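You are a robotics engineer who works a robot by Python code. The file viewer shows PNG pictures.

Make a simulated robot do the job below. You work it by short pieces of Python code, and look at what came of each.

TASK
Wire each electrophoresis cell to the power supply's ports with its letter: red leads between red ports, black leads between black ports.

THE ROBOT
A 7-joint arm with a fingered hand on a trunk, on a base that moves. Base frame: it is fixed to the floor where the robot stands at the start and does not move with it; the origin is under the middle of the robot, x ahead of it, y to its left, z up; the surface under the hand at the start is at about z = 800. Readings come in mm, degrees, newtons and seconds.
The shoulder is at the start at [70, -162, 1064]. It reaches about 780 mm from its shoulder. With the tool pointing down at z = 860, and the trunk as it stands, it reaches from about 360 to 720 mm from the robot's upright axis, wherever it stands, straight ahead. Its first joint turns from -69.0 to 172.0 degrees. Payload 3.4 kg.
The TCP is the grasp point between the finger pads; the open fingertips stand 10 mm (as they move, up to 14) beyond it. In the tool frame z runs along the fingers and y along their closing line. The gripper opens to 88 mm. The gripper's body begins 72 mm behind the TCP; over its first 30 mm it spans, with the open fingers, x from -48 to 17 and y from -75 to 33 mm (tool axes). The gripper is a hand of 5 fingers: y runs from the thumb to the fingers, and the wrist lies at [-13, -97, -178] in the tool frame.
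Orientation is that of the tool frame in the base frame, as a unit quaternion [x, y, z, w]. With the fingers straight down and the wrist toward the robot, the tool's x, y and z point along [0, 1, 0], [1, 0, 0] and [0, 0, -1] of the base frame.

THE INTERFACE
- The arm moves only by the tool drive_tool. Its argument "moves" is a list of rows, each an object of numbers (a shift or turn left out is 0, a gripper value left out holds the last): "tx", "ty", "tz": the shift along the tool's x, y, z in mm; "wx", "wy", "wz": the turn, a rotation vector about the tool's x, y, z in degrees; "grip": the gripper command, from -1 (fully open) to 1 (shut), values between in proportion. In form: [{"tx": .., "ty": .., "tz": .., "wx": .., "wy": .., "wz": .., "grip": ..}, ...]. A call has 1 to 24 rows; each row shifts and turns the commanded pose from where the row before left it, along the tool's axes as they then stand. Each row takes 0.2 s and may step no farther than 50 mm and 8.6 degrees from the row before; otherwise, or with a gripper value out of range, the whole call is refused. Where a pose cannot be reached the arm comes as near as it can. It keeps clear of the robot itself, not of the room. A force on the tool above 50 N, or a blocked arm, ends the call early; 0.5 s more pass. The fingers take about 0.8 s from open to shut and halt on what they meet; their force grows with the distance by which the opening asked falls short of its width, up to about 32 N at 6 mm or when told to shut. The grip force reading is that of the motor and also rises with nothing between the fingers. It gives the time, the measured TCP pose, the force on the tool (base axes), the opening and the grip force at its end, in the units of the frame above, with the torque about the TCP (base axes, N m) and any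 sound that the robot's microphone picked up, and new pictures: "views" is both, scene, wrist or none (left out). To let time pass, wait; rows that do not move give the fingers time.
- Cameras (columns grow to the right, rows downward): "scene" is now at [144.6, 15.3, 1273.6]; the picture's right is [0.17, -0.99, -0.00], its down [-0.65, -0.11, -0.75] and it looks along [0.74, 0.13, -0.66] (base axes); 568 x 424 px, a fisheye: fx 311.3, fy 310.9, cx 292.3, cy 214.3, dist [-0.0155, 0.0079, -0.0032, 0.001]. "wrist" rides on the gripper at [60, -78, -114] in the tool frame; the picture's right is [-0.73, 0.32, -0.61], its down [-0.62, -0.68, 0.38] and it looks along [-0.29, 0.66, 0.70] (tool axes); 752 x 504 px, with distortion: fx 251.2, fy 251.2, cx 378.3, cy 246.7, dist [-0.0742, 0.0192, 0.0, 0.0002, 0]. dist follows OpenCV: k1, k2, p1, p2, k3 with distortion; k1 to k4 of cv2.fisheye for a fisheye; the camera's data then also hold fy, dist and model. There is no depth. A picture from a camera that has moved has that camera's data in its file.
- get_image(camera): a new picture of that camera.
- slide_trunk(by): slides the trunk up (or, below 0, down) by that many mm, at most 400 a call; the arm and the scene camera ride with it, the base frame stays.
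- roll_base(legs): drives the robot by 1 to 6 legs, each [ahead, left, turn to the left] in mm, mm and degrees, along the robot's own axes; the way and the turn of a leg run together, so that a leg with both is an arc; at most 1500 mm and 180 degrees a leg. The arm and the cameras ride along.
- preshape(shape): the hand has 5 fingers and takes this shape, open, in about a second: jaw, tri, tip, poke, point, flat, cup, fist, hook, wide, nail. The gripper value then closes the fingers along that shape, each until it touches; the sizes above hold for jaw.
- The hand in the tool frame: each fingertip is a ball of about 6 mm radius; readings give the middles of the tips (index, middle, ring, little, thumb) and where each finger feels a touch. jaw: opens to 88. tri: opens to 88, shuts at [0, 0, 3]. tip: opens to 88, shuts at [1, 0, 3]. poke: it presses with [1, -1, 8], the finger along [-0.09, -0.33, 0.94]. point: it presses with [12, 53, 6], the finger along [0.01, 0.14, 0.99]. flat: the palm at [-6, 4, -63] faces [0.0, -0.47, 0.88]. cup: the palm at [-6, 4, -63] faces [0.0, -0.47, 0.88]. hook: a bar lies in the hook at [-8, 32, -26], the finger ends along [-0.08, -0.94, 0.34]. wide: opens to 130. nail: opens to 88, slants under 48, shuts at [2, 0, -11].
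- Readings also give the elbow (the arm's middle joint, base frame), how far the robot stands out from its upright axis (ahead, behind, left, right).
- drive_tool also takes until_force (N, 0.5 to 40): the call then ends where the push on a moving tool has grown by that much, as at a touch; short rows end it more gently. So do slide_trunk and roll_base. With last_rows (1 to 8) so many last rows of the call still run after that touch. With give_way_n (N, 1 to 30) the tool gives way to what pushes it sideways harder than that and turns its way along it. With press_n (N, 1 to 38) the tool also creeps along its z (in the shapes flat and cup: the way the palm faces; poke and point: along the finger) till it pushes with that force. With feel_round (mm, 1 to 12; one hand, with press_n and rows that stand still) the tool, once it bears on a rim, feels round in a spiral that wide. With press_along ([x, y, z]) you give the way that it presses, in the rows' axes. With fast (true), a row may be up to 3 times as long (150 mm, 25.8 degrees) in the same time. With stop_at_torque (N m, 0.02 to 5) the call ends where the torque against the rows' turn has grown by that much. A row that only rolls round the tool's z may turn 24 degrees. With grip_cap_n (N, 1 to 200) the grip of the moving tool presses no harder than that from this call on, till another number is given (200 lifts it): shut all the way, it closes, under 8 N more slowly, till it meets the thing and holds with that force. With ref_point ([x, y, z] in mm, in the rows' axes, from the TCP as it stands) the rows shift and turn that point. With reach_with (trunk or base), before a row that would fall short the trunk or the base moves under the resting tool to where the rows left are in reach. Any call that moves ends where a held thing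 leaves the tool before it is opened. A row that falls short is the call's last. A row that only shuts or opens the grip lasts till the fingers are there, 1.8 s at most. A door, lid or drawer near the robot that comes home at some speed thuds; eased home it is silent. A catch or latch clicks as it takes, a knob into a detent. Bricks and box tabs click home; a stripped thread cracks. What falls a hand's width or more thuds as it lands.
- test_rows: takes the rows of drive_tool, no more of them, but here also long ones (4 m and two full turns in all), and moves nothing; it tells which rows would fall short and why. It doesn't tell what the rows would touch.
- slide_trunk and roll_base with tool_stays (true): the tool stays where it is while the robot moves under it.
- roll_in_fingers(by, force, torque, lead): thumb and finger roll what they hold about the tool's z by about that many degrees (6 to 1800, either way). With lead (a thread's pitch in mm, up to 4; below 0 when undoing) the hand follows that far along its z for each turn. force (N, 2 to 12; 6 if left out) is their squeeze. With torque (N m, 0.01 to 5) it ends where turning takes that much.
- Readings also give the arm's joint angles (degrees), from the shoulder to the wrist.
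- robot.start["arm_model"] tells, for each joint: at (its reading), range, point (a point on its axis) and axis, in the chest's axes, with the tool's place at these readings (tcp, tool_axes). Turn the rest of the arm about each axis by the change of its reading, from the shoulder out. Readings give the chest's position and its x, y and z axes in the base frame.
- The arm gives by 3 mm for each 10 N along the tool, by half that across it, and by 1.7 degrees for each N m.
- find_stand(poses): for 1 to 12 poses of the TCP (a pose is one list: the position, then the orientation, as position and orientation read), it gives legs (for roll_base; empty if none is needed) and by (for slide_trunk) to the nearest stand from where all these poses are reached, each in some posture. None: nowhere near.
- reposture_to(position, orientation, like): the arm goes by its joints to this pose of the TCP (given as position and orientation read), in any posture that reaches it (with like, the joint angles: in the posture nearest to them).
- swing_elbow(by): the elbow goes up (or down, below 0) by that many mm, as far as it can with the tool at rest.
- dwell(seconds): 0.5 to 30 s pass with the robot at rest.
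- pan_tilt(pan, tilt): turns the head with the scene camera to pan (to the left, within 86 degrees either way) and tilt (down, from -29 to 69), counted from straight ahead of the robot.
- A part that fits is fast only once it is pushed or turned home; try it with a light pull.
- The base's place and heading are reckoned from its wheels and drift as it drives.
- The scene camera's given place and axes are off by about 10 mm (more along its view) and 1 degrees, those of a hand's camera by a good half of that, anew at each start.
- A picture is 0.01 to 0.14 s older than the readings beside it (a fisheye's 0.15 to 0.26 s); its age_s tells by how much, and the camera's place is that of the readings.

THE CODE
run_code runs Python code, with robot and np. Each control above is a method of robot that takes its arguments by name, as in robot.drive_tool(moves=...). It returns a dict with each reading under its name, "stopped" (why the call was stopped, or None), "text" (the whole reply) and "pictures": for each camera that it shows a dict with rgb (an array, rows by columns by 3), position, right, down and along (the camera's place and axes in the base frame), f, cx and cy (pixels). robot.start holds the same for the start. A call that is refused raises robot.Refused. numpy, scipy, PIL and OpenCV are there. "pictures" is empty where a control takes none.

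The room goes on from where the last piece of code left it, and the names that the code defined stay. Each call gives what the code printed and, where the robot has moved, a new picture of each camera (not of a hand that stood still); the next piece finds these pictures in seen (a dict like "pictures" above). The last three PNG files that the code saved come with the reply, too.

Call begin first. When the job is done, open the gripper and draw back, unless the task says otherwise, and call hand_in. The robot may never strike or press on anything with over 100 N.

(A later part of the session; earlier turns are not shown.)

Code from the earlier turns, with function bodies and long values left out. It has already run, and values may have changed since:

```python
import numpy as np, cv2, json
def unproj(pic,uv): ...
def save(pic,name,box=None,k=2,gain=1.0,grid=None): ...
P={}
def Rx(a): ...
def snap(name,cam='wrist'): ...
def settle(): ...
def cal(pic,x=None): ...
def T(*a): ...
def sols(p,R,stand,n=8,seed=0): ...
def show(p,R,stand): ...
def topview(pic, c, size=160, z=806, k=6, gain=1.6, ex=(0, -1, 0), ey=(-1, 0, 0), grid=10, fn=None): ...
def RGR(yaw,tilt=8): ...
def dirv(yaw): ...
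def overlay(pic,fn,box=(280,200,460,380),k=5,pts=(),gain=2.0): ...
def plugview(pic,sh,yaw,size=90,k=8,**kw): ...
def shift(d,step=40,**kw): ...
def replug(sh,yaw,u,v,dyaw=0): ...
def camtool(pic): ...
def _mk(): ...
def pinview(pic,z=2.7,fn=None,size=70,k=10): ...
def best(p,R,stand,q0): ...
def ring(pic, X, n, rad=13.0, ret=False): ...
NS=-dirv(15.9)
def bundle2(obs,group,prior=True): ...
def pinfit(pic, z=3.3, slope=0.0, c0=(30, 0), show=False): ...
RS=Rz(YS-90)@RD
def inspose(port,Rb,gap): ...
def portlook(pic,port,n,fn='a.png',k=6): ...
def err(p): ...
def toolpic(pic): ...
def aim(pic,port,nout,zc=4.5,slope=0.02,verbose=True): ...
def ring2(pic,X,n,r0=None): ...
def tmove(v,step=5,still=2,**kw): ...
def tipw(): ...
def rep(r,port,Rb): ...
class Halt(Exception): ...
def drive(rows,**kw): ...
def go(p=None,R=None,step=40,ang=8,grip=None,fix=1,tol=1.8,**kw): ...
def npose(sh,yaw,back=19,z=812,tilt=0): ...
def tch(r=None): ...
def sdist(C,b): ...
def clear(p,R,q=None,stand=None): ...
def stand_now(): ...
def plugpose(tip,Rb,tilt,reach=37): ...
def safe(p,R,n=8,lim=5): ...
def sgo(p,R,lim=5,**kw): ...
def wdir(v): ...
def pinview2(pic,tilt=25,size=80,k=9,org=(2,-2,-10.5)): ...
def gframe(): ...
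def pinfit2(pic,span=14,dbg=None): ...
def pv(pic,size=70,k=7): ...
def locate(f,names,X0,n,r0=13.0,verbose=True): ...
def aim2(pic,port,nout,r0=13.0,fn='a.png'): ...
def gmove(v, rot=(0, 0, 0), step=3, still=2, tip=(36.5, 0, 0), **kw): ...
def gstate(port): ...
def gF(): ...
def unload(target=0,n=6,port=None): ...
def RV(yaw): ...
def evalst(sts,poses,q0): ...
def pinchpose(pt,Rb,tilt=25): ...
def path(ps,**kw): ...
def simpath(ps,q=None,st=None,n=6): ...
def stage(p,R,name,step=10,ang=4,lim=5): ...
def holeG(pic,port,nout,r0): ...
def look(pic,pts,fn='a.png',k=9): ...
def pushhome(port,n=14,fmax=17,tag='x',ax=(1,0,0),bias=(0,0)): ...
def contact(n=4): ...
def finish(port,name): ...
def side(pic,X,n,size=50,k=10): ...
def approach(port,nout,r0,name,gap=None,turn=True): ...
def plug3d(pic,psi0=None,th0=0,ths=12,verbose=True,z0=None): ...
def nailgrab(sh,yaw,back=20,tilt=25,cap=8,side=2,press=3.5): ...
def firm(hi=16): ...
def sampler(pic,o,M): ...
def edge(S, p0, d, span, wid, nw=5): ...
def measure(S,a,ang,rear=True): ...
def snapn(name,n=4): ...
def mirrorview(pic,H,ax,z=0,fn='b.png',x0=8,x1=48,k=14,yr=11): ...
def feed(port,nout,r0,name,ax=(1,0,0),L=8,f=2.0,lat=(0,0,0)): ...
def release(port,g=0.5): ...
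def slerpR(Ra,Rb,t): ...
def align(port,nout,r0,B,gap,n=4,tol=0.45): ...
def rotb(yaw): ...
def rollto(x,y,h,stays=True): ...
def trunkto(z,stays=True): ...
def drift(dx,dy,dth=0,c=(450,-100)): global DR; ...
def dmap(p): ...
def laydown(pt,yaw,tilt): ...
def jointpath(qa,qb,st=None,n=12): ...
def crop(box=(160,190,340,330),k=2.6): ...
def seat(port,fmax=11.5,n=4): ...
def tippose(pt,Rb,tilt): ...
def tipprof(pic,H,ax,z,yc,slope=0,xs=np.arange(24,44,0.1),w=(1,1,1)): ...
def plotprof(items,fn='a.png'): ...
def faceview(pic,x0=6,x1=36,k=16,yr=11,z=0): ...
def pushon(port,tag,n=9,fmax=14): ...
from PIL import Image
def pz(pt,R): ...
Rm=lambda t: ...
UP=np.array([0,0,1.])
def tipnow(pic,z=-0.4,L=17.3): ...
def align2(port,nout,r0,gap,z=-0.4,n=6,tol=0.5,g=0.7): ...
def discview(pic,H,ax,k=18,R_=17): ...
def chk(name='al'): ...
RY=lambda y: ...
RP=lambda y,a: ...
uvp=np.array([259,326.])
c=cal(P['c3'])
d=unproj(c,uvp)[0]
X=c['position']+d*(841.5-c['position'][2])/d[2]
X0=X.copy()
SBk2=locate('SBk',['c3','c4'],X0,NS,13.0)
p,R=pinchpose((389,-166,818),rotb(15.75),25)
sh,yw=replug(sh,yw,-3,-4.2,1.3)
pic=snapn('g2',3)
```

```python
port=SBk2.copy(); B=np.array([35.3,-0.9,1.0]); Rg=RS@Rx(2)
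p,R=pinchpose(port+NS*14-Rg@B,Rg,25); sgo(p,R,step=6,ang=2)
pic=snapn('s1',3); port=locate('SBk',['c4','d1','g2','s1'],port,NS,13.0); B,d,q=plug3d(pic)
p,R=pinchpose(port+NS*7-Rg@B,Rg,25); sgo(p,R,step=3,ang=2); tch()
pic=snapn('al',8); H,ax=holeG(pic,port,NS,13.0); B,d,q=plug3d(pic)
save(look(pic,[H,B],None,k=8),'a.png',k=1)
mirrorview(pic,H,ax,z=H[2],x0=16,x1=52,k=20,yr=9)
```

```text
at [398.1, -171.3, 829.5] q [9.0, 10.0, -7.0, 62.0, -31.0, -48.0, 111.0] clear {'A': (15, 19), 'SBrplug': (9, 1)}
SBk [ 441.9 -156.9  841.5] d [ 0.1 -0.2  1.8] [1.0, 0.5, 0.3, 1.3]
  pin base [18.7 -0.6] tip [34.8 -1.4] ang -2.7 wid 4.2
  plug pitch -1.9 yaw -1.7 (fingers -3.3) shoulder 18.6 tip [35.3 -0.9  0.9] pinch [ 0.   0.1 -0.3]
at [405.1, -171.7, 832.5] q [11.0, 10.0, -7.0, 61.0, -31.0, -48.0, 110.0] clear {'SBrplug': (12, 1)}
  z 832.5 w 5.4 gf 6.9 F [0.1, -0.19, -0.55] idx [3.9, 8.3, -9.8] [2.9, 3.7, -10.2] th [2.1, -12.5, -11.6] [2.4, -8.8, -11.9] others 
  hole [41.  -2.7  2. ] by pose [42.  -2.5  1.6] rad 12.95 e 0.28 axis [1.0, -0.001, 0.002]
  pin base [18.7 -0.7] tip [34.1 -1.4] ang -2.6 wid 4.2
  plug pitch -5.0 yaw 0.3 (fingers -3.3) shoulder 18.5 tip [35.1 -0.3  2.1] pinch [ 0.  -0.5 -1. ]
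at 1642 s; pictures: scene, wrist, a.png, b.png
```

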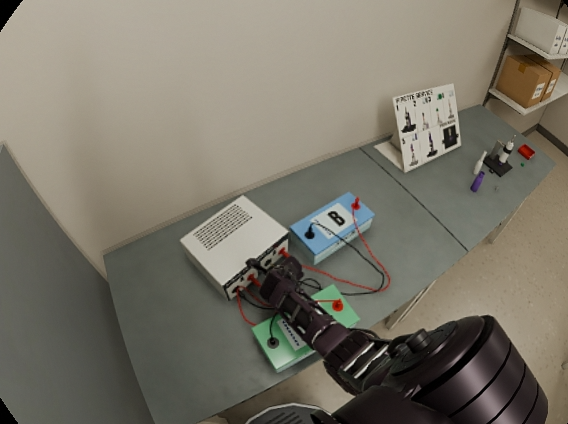

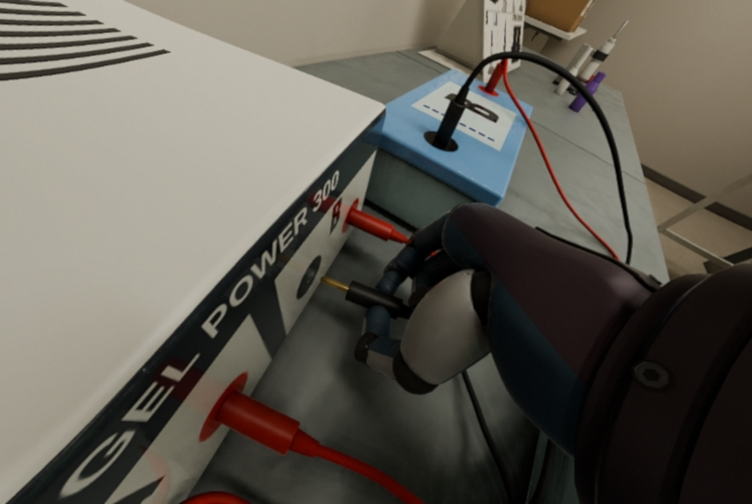

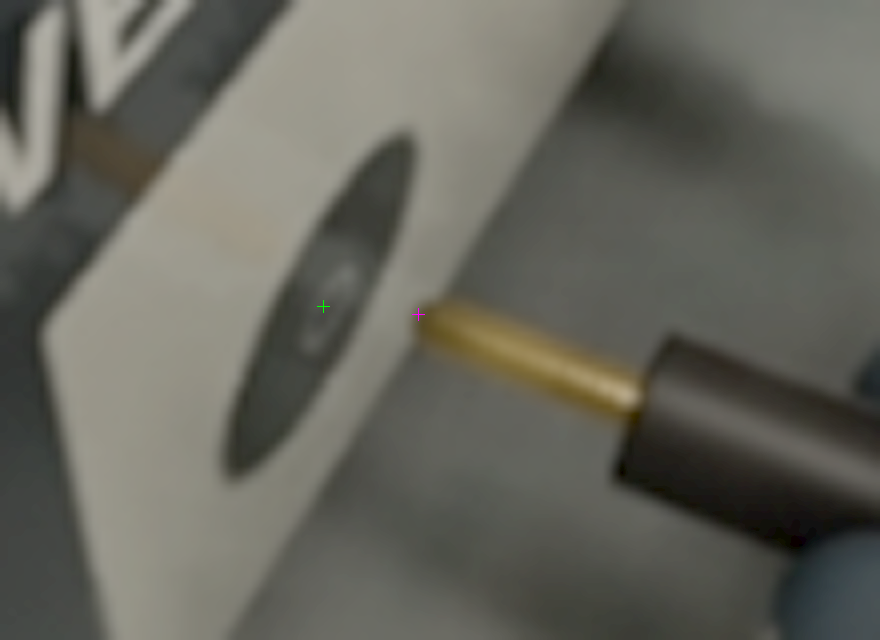

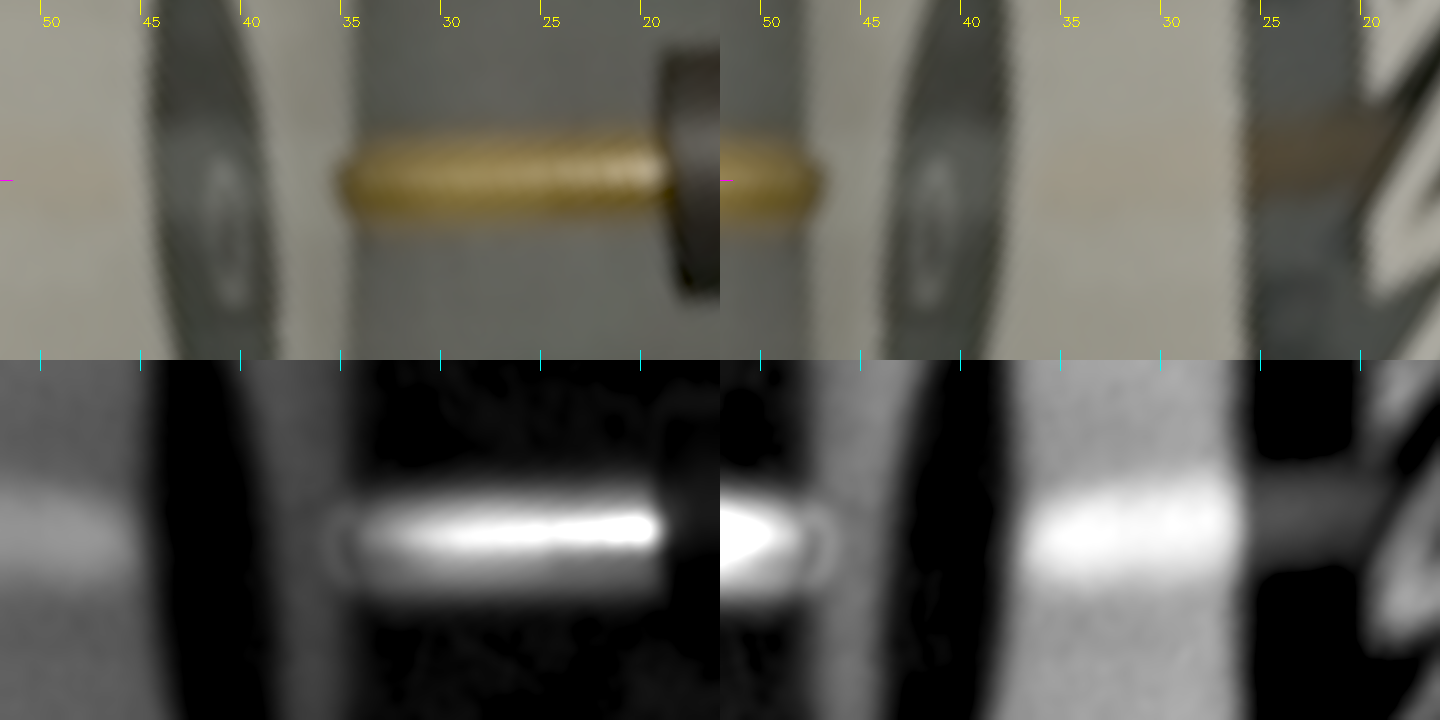

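```python
B=np.array([35.8,1.6,5.0])
off=H-B; gmove(off-4*ax,rot=(0,5,0),step=1.5,still=3,tip=B)
H,ax=align(port,NS,13.0,B,2.8,n=3,tol=0.6)
def chk(name='al'):
    pic=snapn(name,8); H,ax=holeG(pic,port,NS,13.0); pinfit2(pic,span=9); gstate(port)
    mirrorview(pic,H,ax,z=H[2],x0=16,x1=50,k=20,yr=9); save(np.hstack([discview(pic,H,ax),cv2.resize(pv(pic,68,9),(612,612))]),'a.png',k=1); return H,ax
H,ax=chk()
```

```text
hole [40.5  2.5  6.6] by pose [41.1  4.7  5.2] rad 13.08 e 0.25 axis [0.996, -0.003, 0.087]
  hole [38.6  1.6  5.2] by pose [40.2  1.9  4.6] rad 13.07 e 0.25 axis [0.996, -0.003, 0.087]
  off [2.8 0.  0.2]
  hole [38.6  1.6  5.2] by pose [40.2  1.9  4.6] rad 13.05 e 0.25 axis [0.996, -0.003, 0.087]
  pin base [18.8 -0.8] tip [33.4 -1.4] ang -2.2 wid 4.0
  depth(pose) -3.7 F(along,across,down) [-0.   0.   0.1] gf 7.7 w 5.4 [[2.6, 3.9, -11.0], [1.6, -8.9, -11.5]] []
at 1645 s; pictures: scene, wrist, b.png, a.png
```

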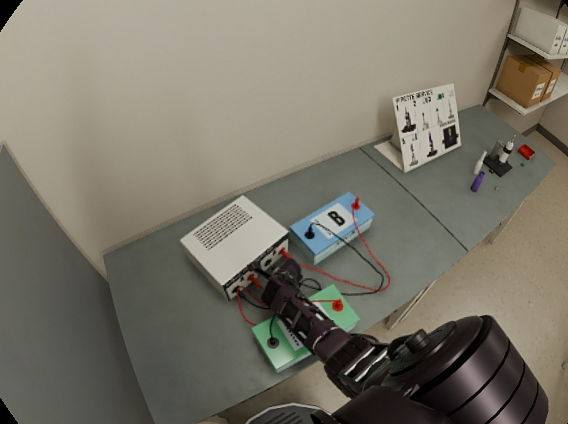

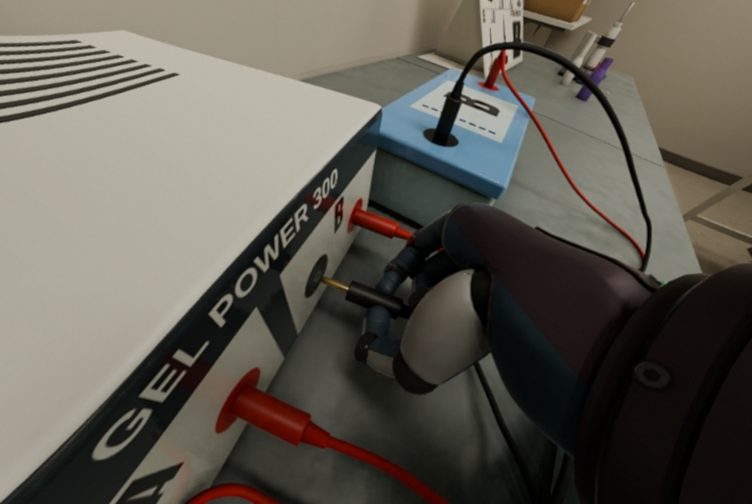

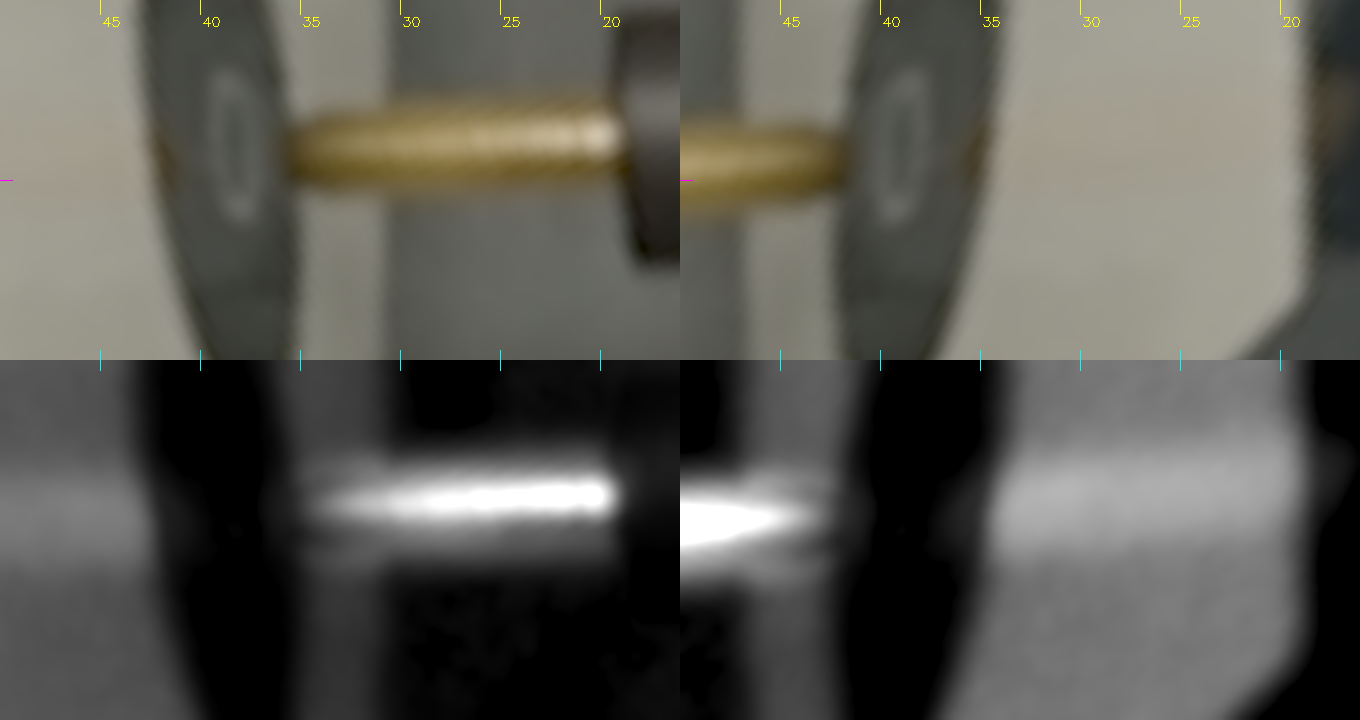

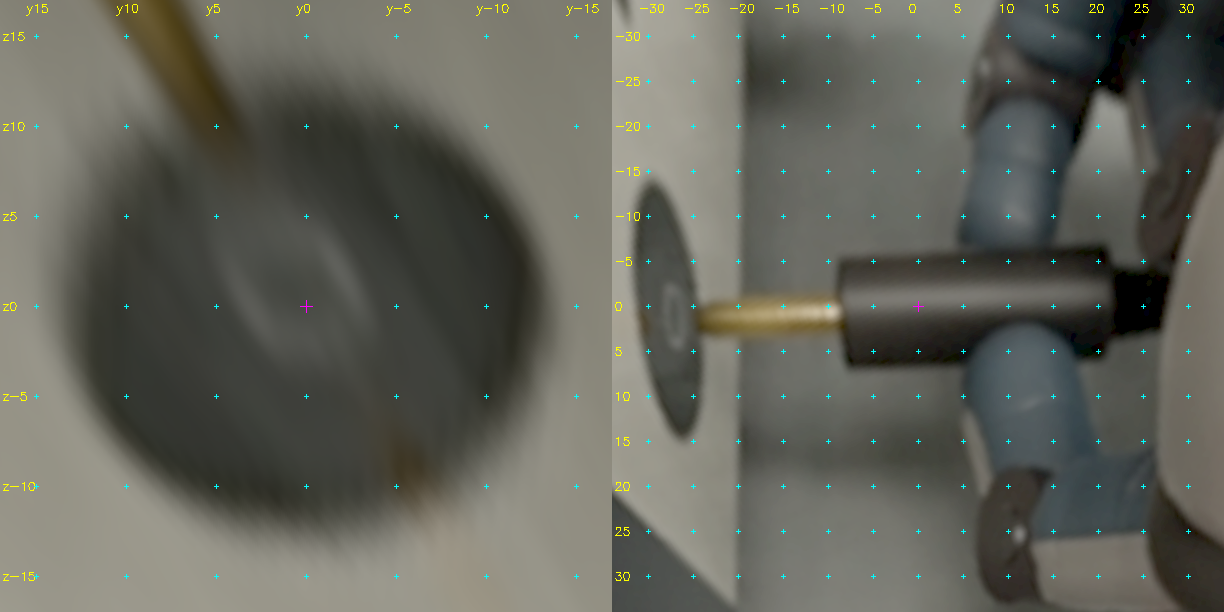

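```python
r=gmove(8*ax+np.array([0,0.4,0]),step=0.7,still=0,until_force=2.0); r=drive([{},{},{}])
H,ax=chk(); contact(2)
```

```text
hole [31.1  1.1  4.5] by pose [32.5  2.4  3.5] rad 13.11 e 0.24 axis [0.996, -0.003, 0.087]
  pin base [18.6 -0.6] tip [38.5 -1.2] ang -1.9 wid 2.6
  depth(pose) 4.0 F(along,across,down) [-1.5  0.1  0.4] gf 7.2 w 5.4 [[2.8, 4.5, -10.6], [1.4, -8.5, -11.8]] []
  contacts G [ 0.6  6.  -0. ] [-1.  -5.7 -1.5] tips [ 2.  10.3 -0.2] [ -0.4 -10.5  -1. ] F [-1.3  0.1  0.3] gf 7.2 mid None
at 1649 s; pictures: scene, wrist, b.png, a.png
```

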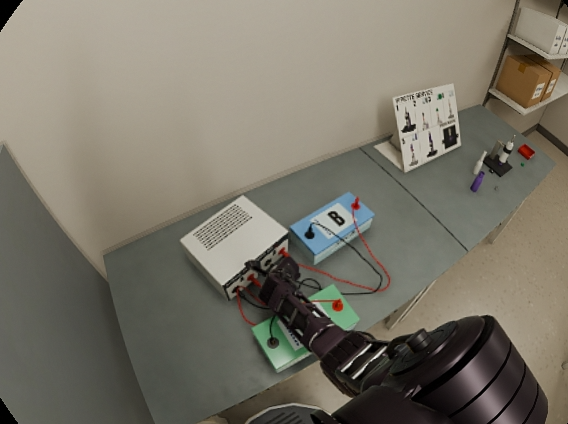

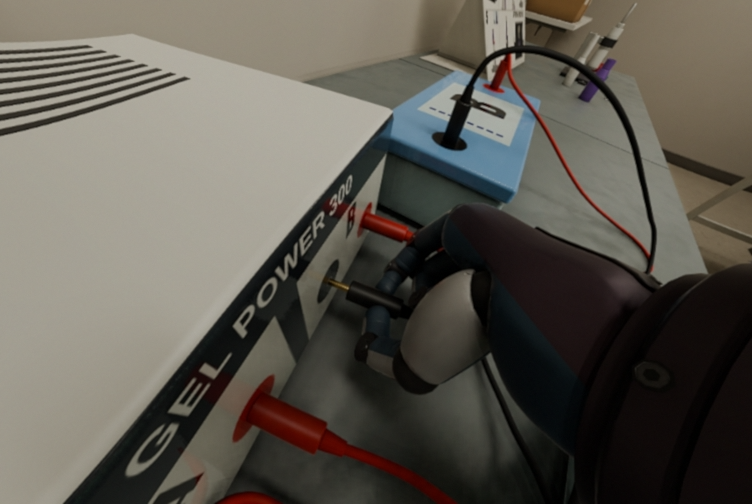

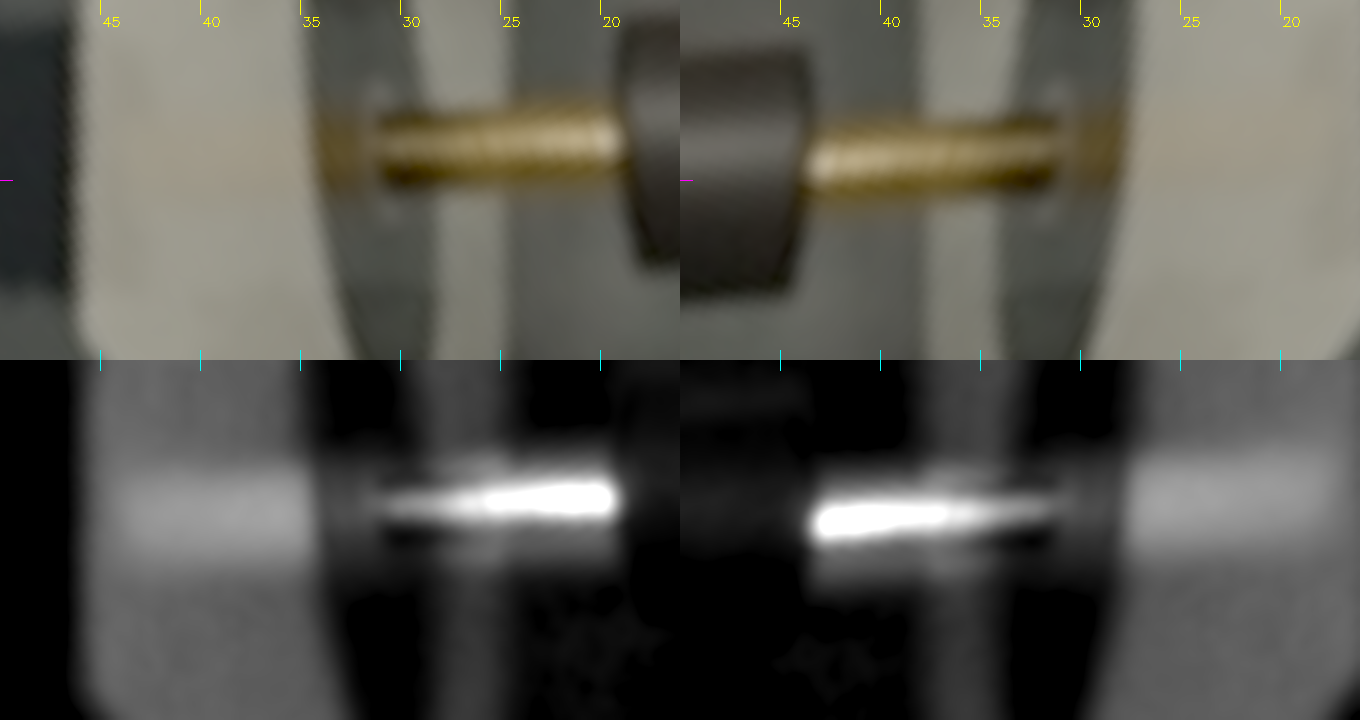

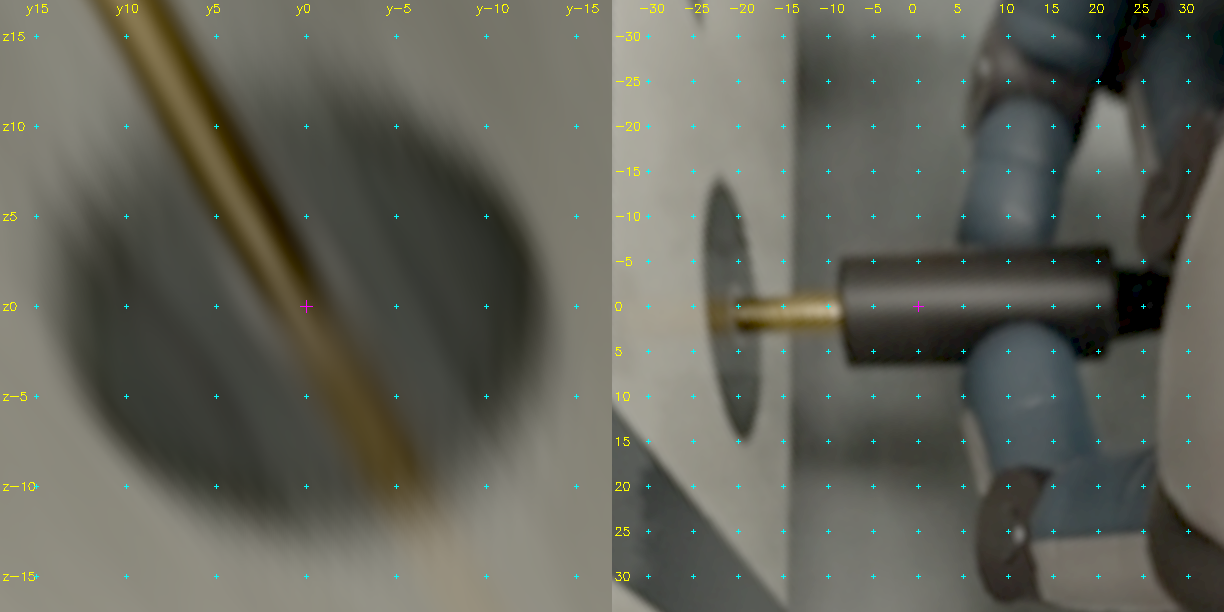

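```python
gmove([0.5,0.6,1.6],step=0.6,still=2); r=drive([{'grip':1},{},{},{}],grip_cap_n=21); contact(2)
ok=pushhome(port,n=10,fmax=15.5,tag='sb',ax=ax); print(ok)
if ok: seat(port)
pic=snapn('sbe'); save(faceview(pic,k=16,z=1.5),'b.png',k=1)
```

```text
contacts G [2.7 7.  0. ] [-1.  -4.7 -1.5] tips [3.2 9.7 0.9] [-0.7 -9.4 -1.5] F [-0.2  0.9  0.3] gf 9.6 mid None
  depth(pose) 5.1 F(along,across,down) [-2.8  0.2 -0.1] gf 20.6 w 5.0 [[3.0, 5.0, -9.7], [2.6, -6.2, -12.5]] []
  depth(pose) 7.7 F(along,across,down) [-5.1 -0.1 -0.7] gf 20.3 w 5.3 [[2.7, 5.1, -9.7], [1.6, -7.5, -12.2]] []
  depth(pose) 7.5 F(along,across,down) [-7.6 -0.1 -0.3] gf 20.6 w 5.3 [[3.2, 4.9, -10.3], [0.9, -7.4, -12.7]] []
  depth(pose) 11.3 F(along,across,down) [-4.8  0.4 -0.5] gf 21.0 w 5.4 [[3.1, 4.9, -9.8], [1.5, -6.5, -12.1]] []
  depth(pose) 12.9 F(along,across,down) [-8.2 -0.6 -2.1] gf 21.1 w 5.7 [[3.2, 5.3, -9.7], [0.9, -6.8, -12.4]] []
  depth(pose) 13.3 F(along,across,down) [-9.8 -0.  -0.8] gf 21.0 w 5.6 [[2.5, 5.3, -9.8], [0.9, -7.0, -11.7]] []
  depth(pose) 14.0 F(along,across,down) [-11.8  -0.4  -1.8] gf 20.9 w 5.7 [[2.6, 3.9, -10.0], [1.2, -7.4, -11.4]] []
  depth(pose) 15.6 F(along,across,down) [-12.7  -0.5  -0.2] gf 21.5 w 5.9 [[2.6, 5.5, -10.1], [1.2, -7.4, -12.0]] []
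  depth(pose) 19.0 F(along,across,down) [-11.3  -0.3   0.5] gf 21.1 w 5.6 [[3.2, 5.0, -9.4], [1.3, -7.0, -11.8]] ['heard: snap']
True
  depth(pose) 19.5 F(along,across,down) [-12.1  -0.3   0.4] gf 20.9 w 5.7 [[2.4, 4.6, -10.0], [1.5, -6.6, -11.9]] []
at 1664 s; pictures: scene, wrist, a.png, b.png
```

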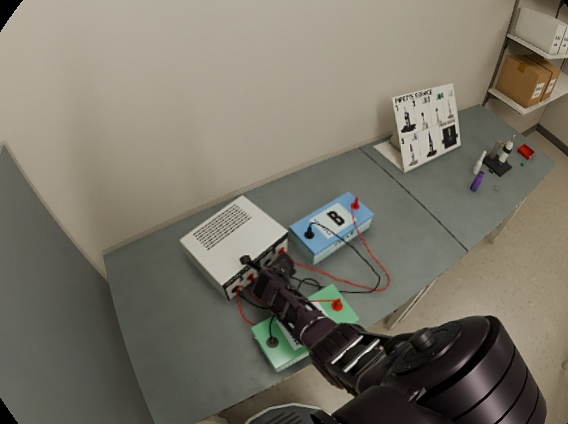

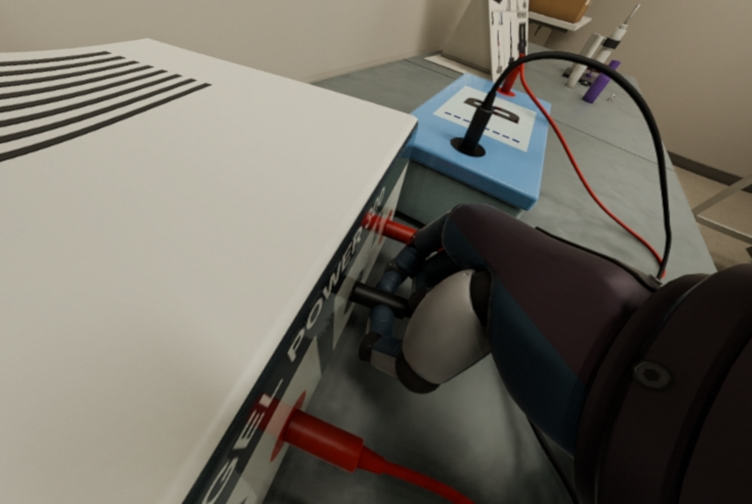

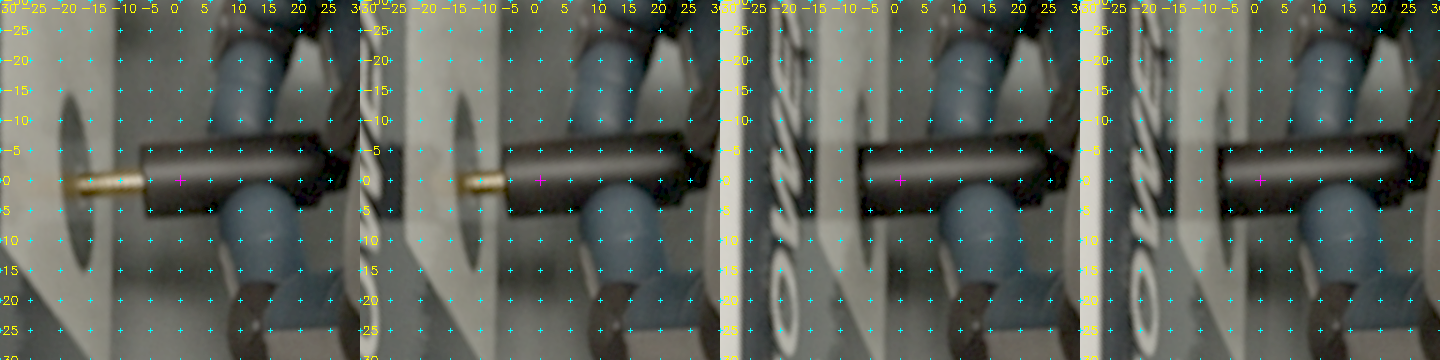

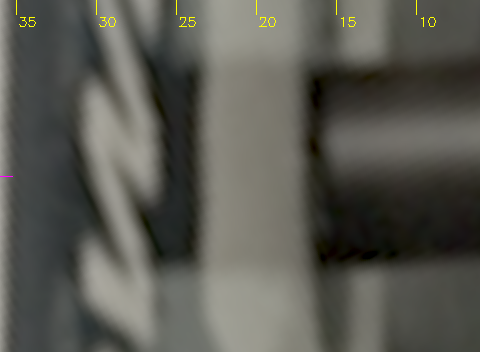

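```python
release(port,0.6)
pic=snapn('sbr'); v1=side(pic,port,NS)
r=shift(np.array([0,0,18])+NS*3,step=3,until_force=2); r=settle(); tch(); pic=snapn('sbr2'); v2=side(pic,port,NS)
r=shift(np.array([0,0,40])+NS*10,step=6,until_force=2); r=settle(); tch(); pic=snapn('sbr3')
save(np.hstack([v1,v2]),'a.png',k=1); save(pic,'b.png',k=2,gain=1.5)
```

```text
depth(pose) 17.3 F(along,across,down) [-0.9 -0.6 -0.4] gf 10.6 w 4.5 [[4.2, 4.4, -9.0], [2.6, -7.1, -11.6]] []
  z 831.2 w 18.6 gf 0.0 F [-0.54, -0.46, 0.6] idx [1.9, 15.4, -9.4] None th [2.2, -14.7, -11.6] None others [[-10.2, 0.3, -21.1], None, None]
  z 849.6 w 18.6 gf 0.0 F [-0.28, 0.24, 0.39] idx [1.9, 15.4, -9.4] None th [2.2, -14.7, -11.6] None others 
  z 891.2 w 18.6 gf 0.1 F [-0.09, 0.2, -0.28] idx [1.9, 15.4, -9.4] None th [2.2, -14.7, -11.6] None others
at 1676 s; pictures: scene, wrist, a.png, b.png
```

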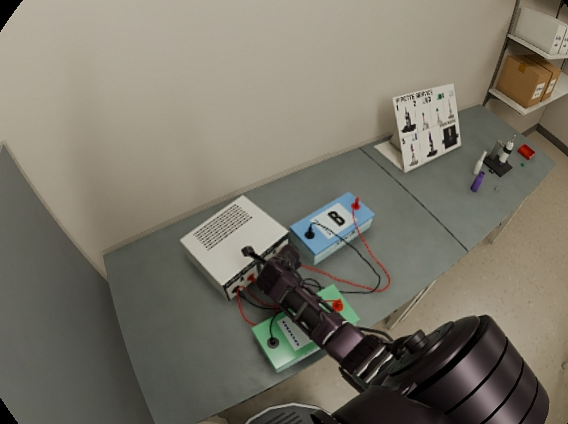

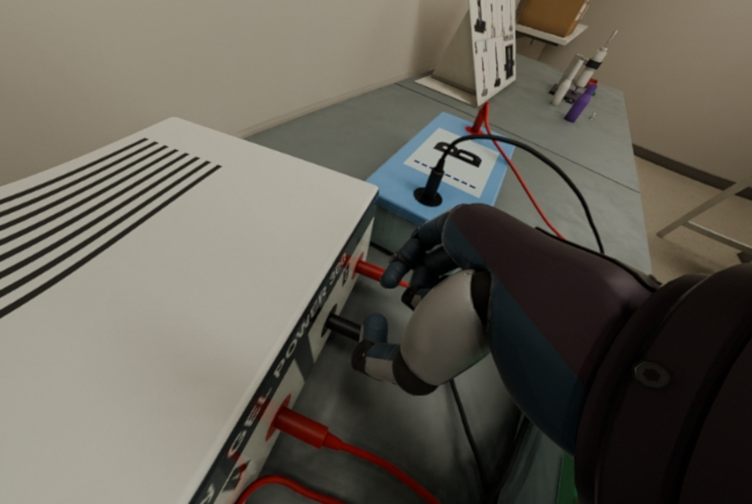

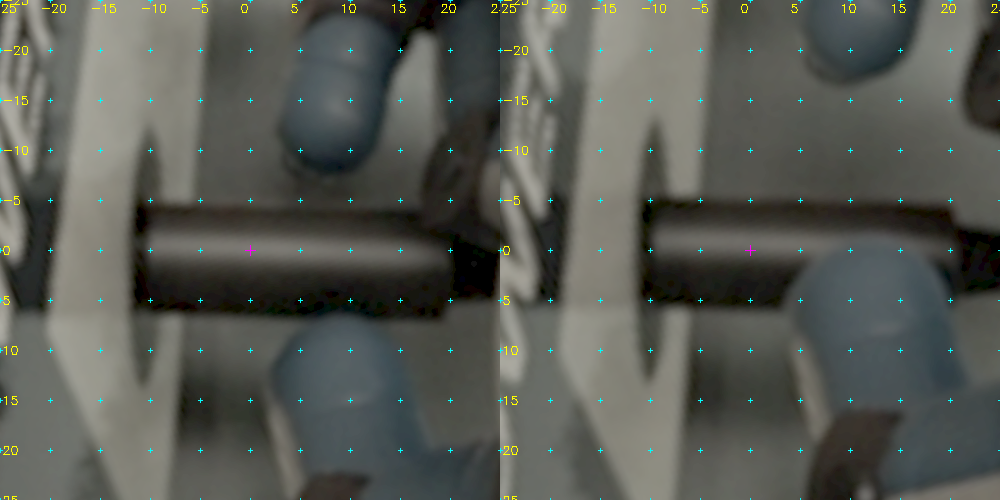

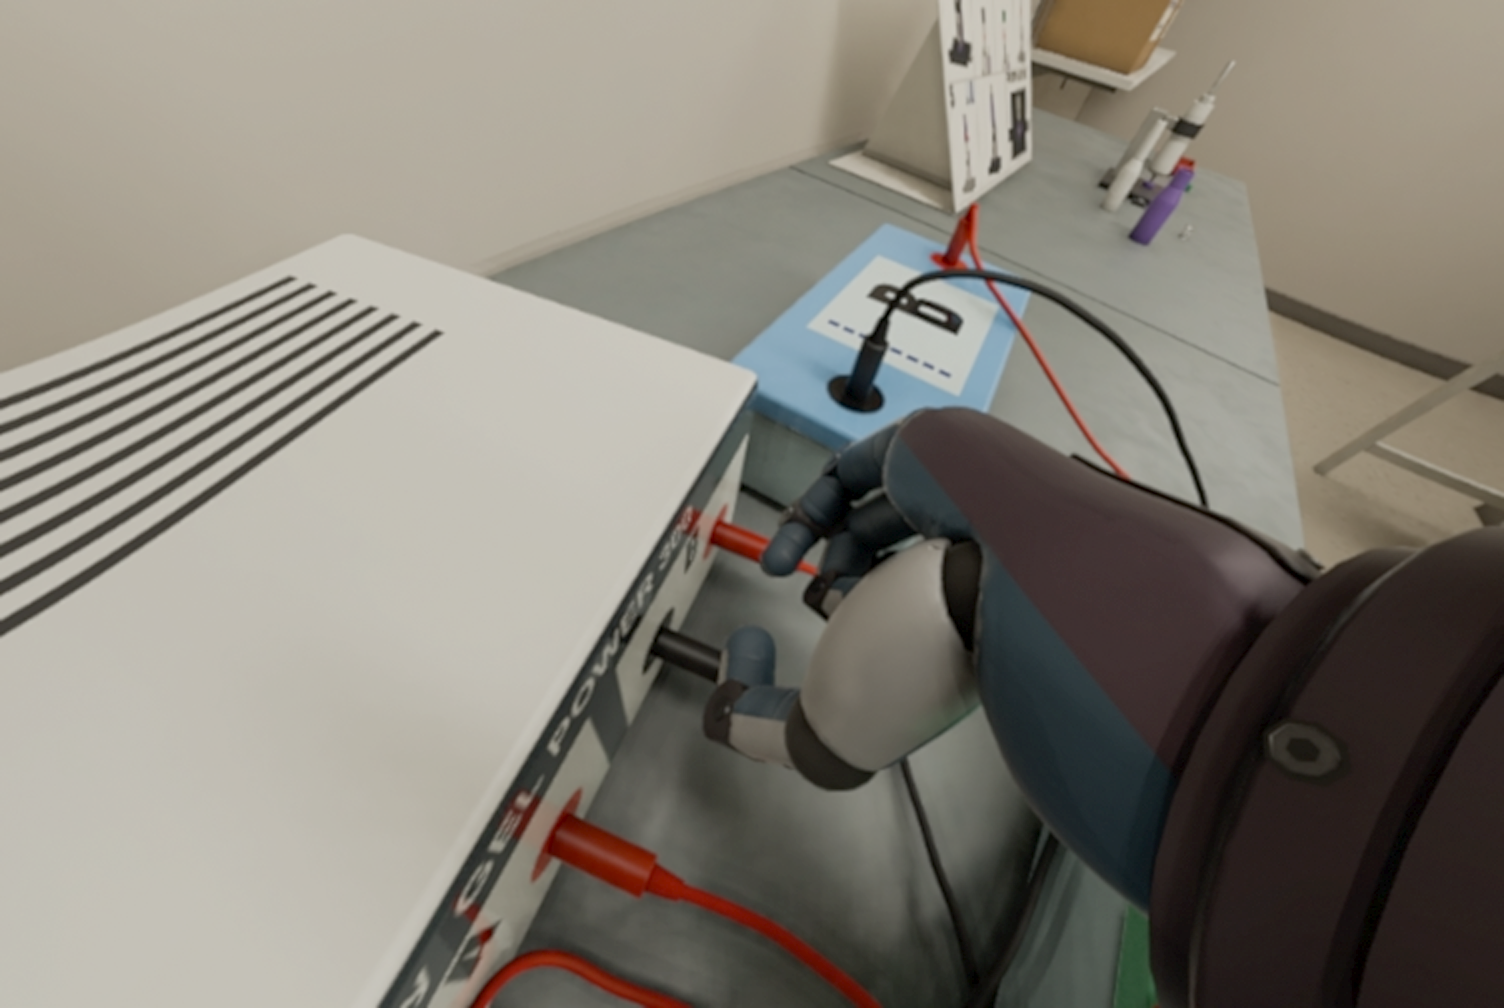

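```python
r=shift([-5,0,80],step=12,until_force=3); r=settle(); tch()
sgo(*pz((385,-110,975),RP(15.75,0)),step=15); pic=snapn('v1',4)
LEFTv=dirv(105.75)
SBk=port; SBr=dmap(np.array([455,-195.5,841.5])); SAr=dmap(np.array([422.8,-82,841.5])); SAk=SAr+54*LEFTv
save(np.hstack([side(pic,X,NS,60,7) for X in (SAk,SAr,SBk,SBr)]),'a.png',k=1)
save(pic,'b.png',k=2,gain=1.5)
```

```text
z 968.8 w 18.6 gf 0.0 F [0.13, -0.46, -0.09] idx [1.9, 15.4, -9.4] None th [2.2, -14.7, -11.6] None others 
at [389.1, -110.2, 964.3] q [5.0, 9.0, -12.0, 99.0, -29.0, -80.0, 99.0] clear {}
at 1682 s; pictures: scene, wrist, a.png, b.png
```

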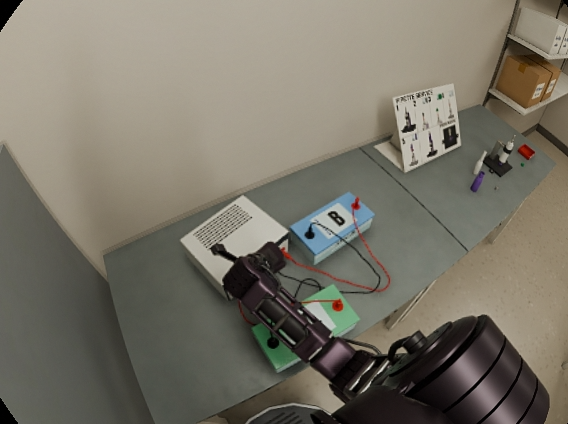

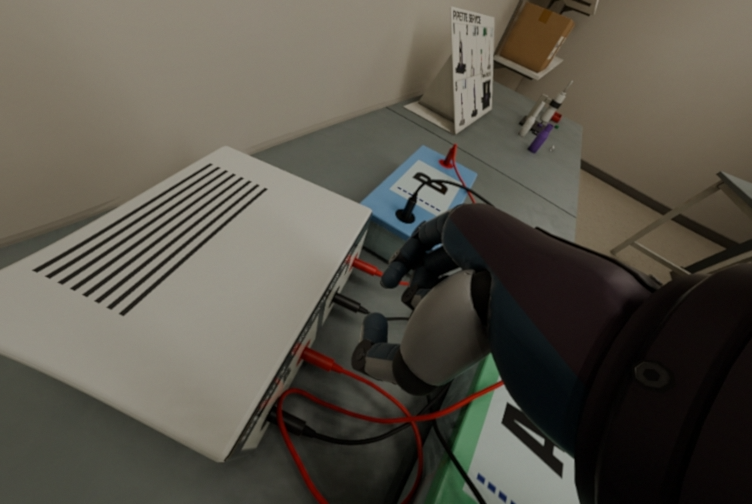

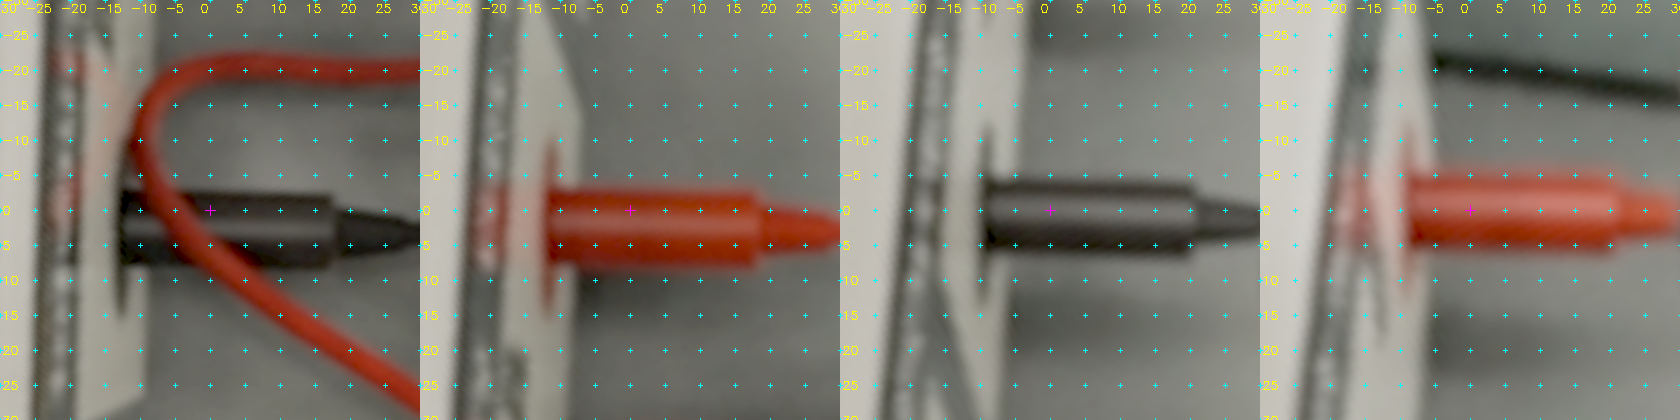

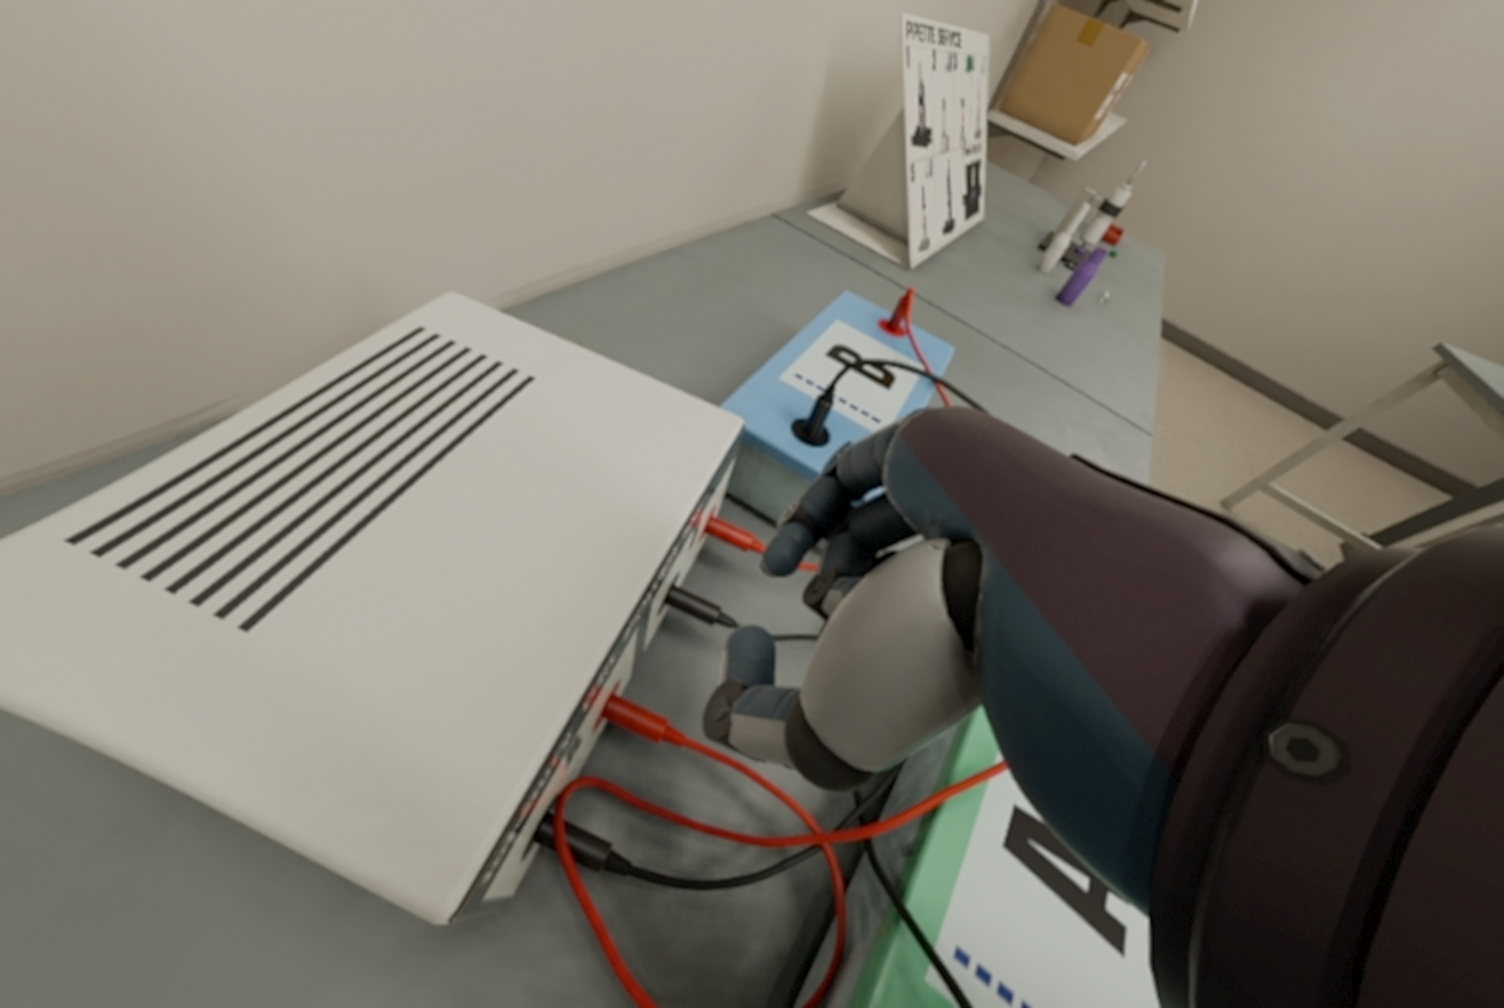

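```python
path([pz((370,-190,1060),RP(35,-10)),pz((320,-380,1080),RP(70,-25))],step=25)
rollto(-100,-90,0)
v=[pz((270,-480,1030),RP(100,-30)),pz((230,-480,960),RP(135,-45))]
simpath(v,n=4)
```

```text
at [373.3, -192.6, 1049.7] q [-4.0, 20.0, 2.0, 119.0, -12.0, -72.0, 72.0] clear {}
at [327.4, -380.8, 1070.3] q [-46.0, 69.0, 17.0, 91.0, 37.0, 8.0, 59.0] clear {}
base [-98.2, -94.0, 0.7] tcp [326.9, -381.6, 1070.4] q [-26.0, 41.0, 8.0, 121.0, 15.0, -30.0, 52.0] elbow [-103.4, -461.0, 1176.0]
   [ 276.4 -476.2 1022. ] [-28, 71, -13, 81, 12, 38, 66] margin 29 {}
   [ 234.3 -472.   954.1] [9, 61, -54, 48, 0, 80, 56] margin -53 {}
at 1692 s; pictures: scene, wrist
```

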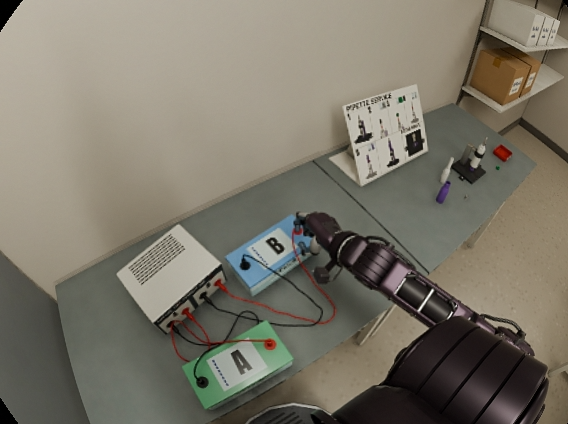

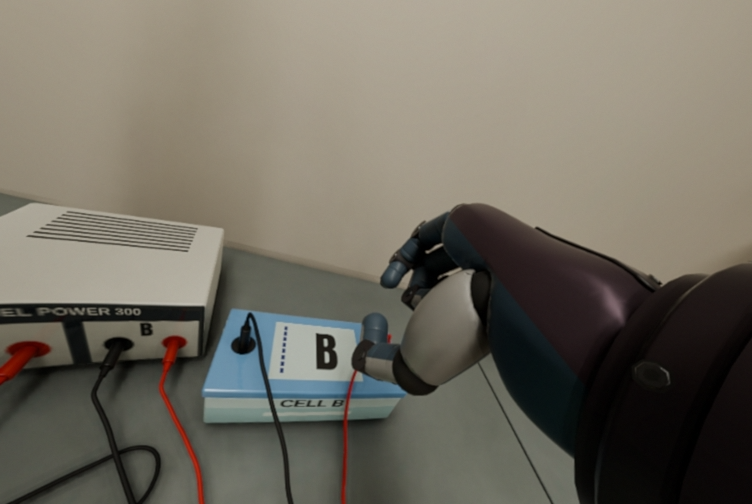

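```python
v=[pinchpose((290,-380,1040),slerpR(rotb(70)@Rx(-25),RV(30),.5),25),pinchpose((270,-380,1000),RV(30),25)]
simpath(v,n=4)
path(v,step=20); pic=snapn('v2',6)
pts={k:dmap(np.array(x)) for k,x in dict(Ak=(220,-41,878.),Ar=(220.6,-229.7,878.),Bk=(442.5,-279.3,877.),Br=(463.8,-462.3,877.)).items()}
save(np.hstack([np.rot90(side(pic,X,UP,70,6)) for X in pts.values()]),'a.png',k=1)
save(np.rot90(pic['rgb']).copy(),'b.png',k=1.6,gain=1.5)
```

```text
[ 299.7 -377.8 1035.6] [-28, 52, -2, 97, -9, 32, 26] margin 27 {}
   [ 278.  -373.1  997.4] [-10, 57, -15, 80, -40, 63, -7] margin 18 {}
at [298.9, -377.8, 1036.5] q [-27.0, 53.0, -4.0, 97.0, -8.0, 32.0, 24.0] clear {}
at [277.7, -372.3, 998.2] q [-10.0, 58.0, -17.0, 80.0, -39.0, 62.0, -8.0] clear {}
at 1698 s; pictures: scene, wrist, a.png, b.png
```

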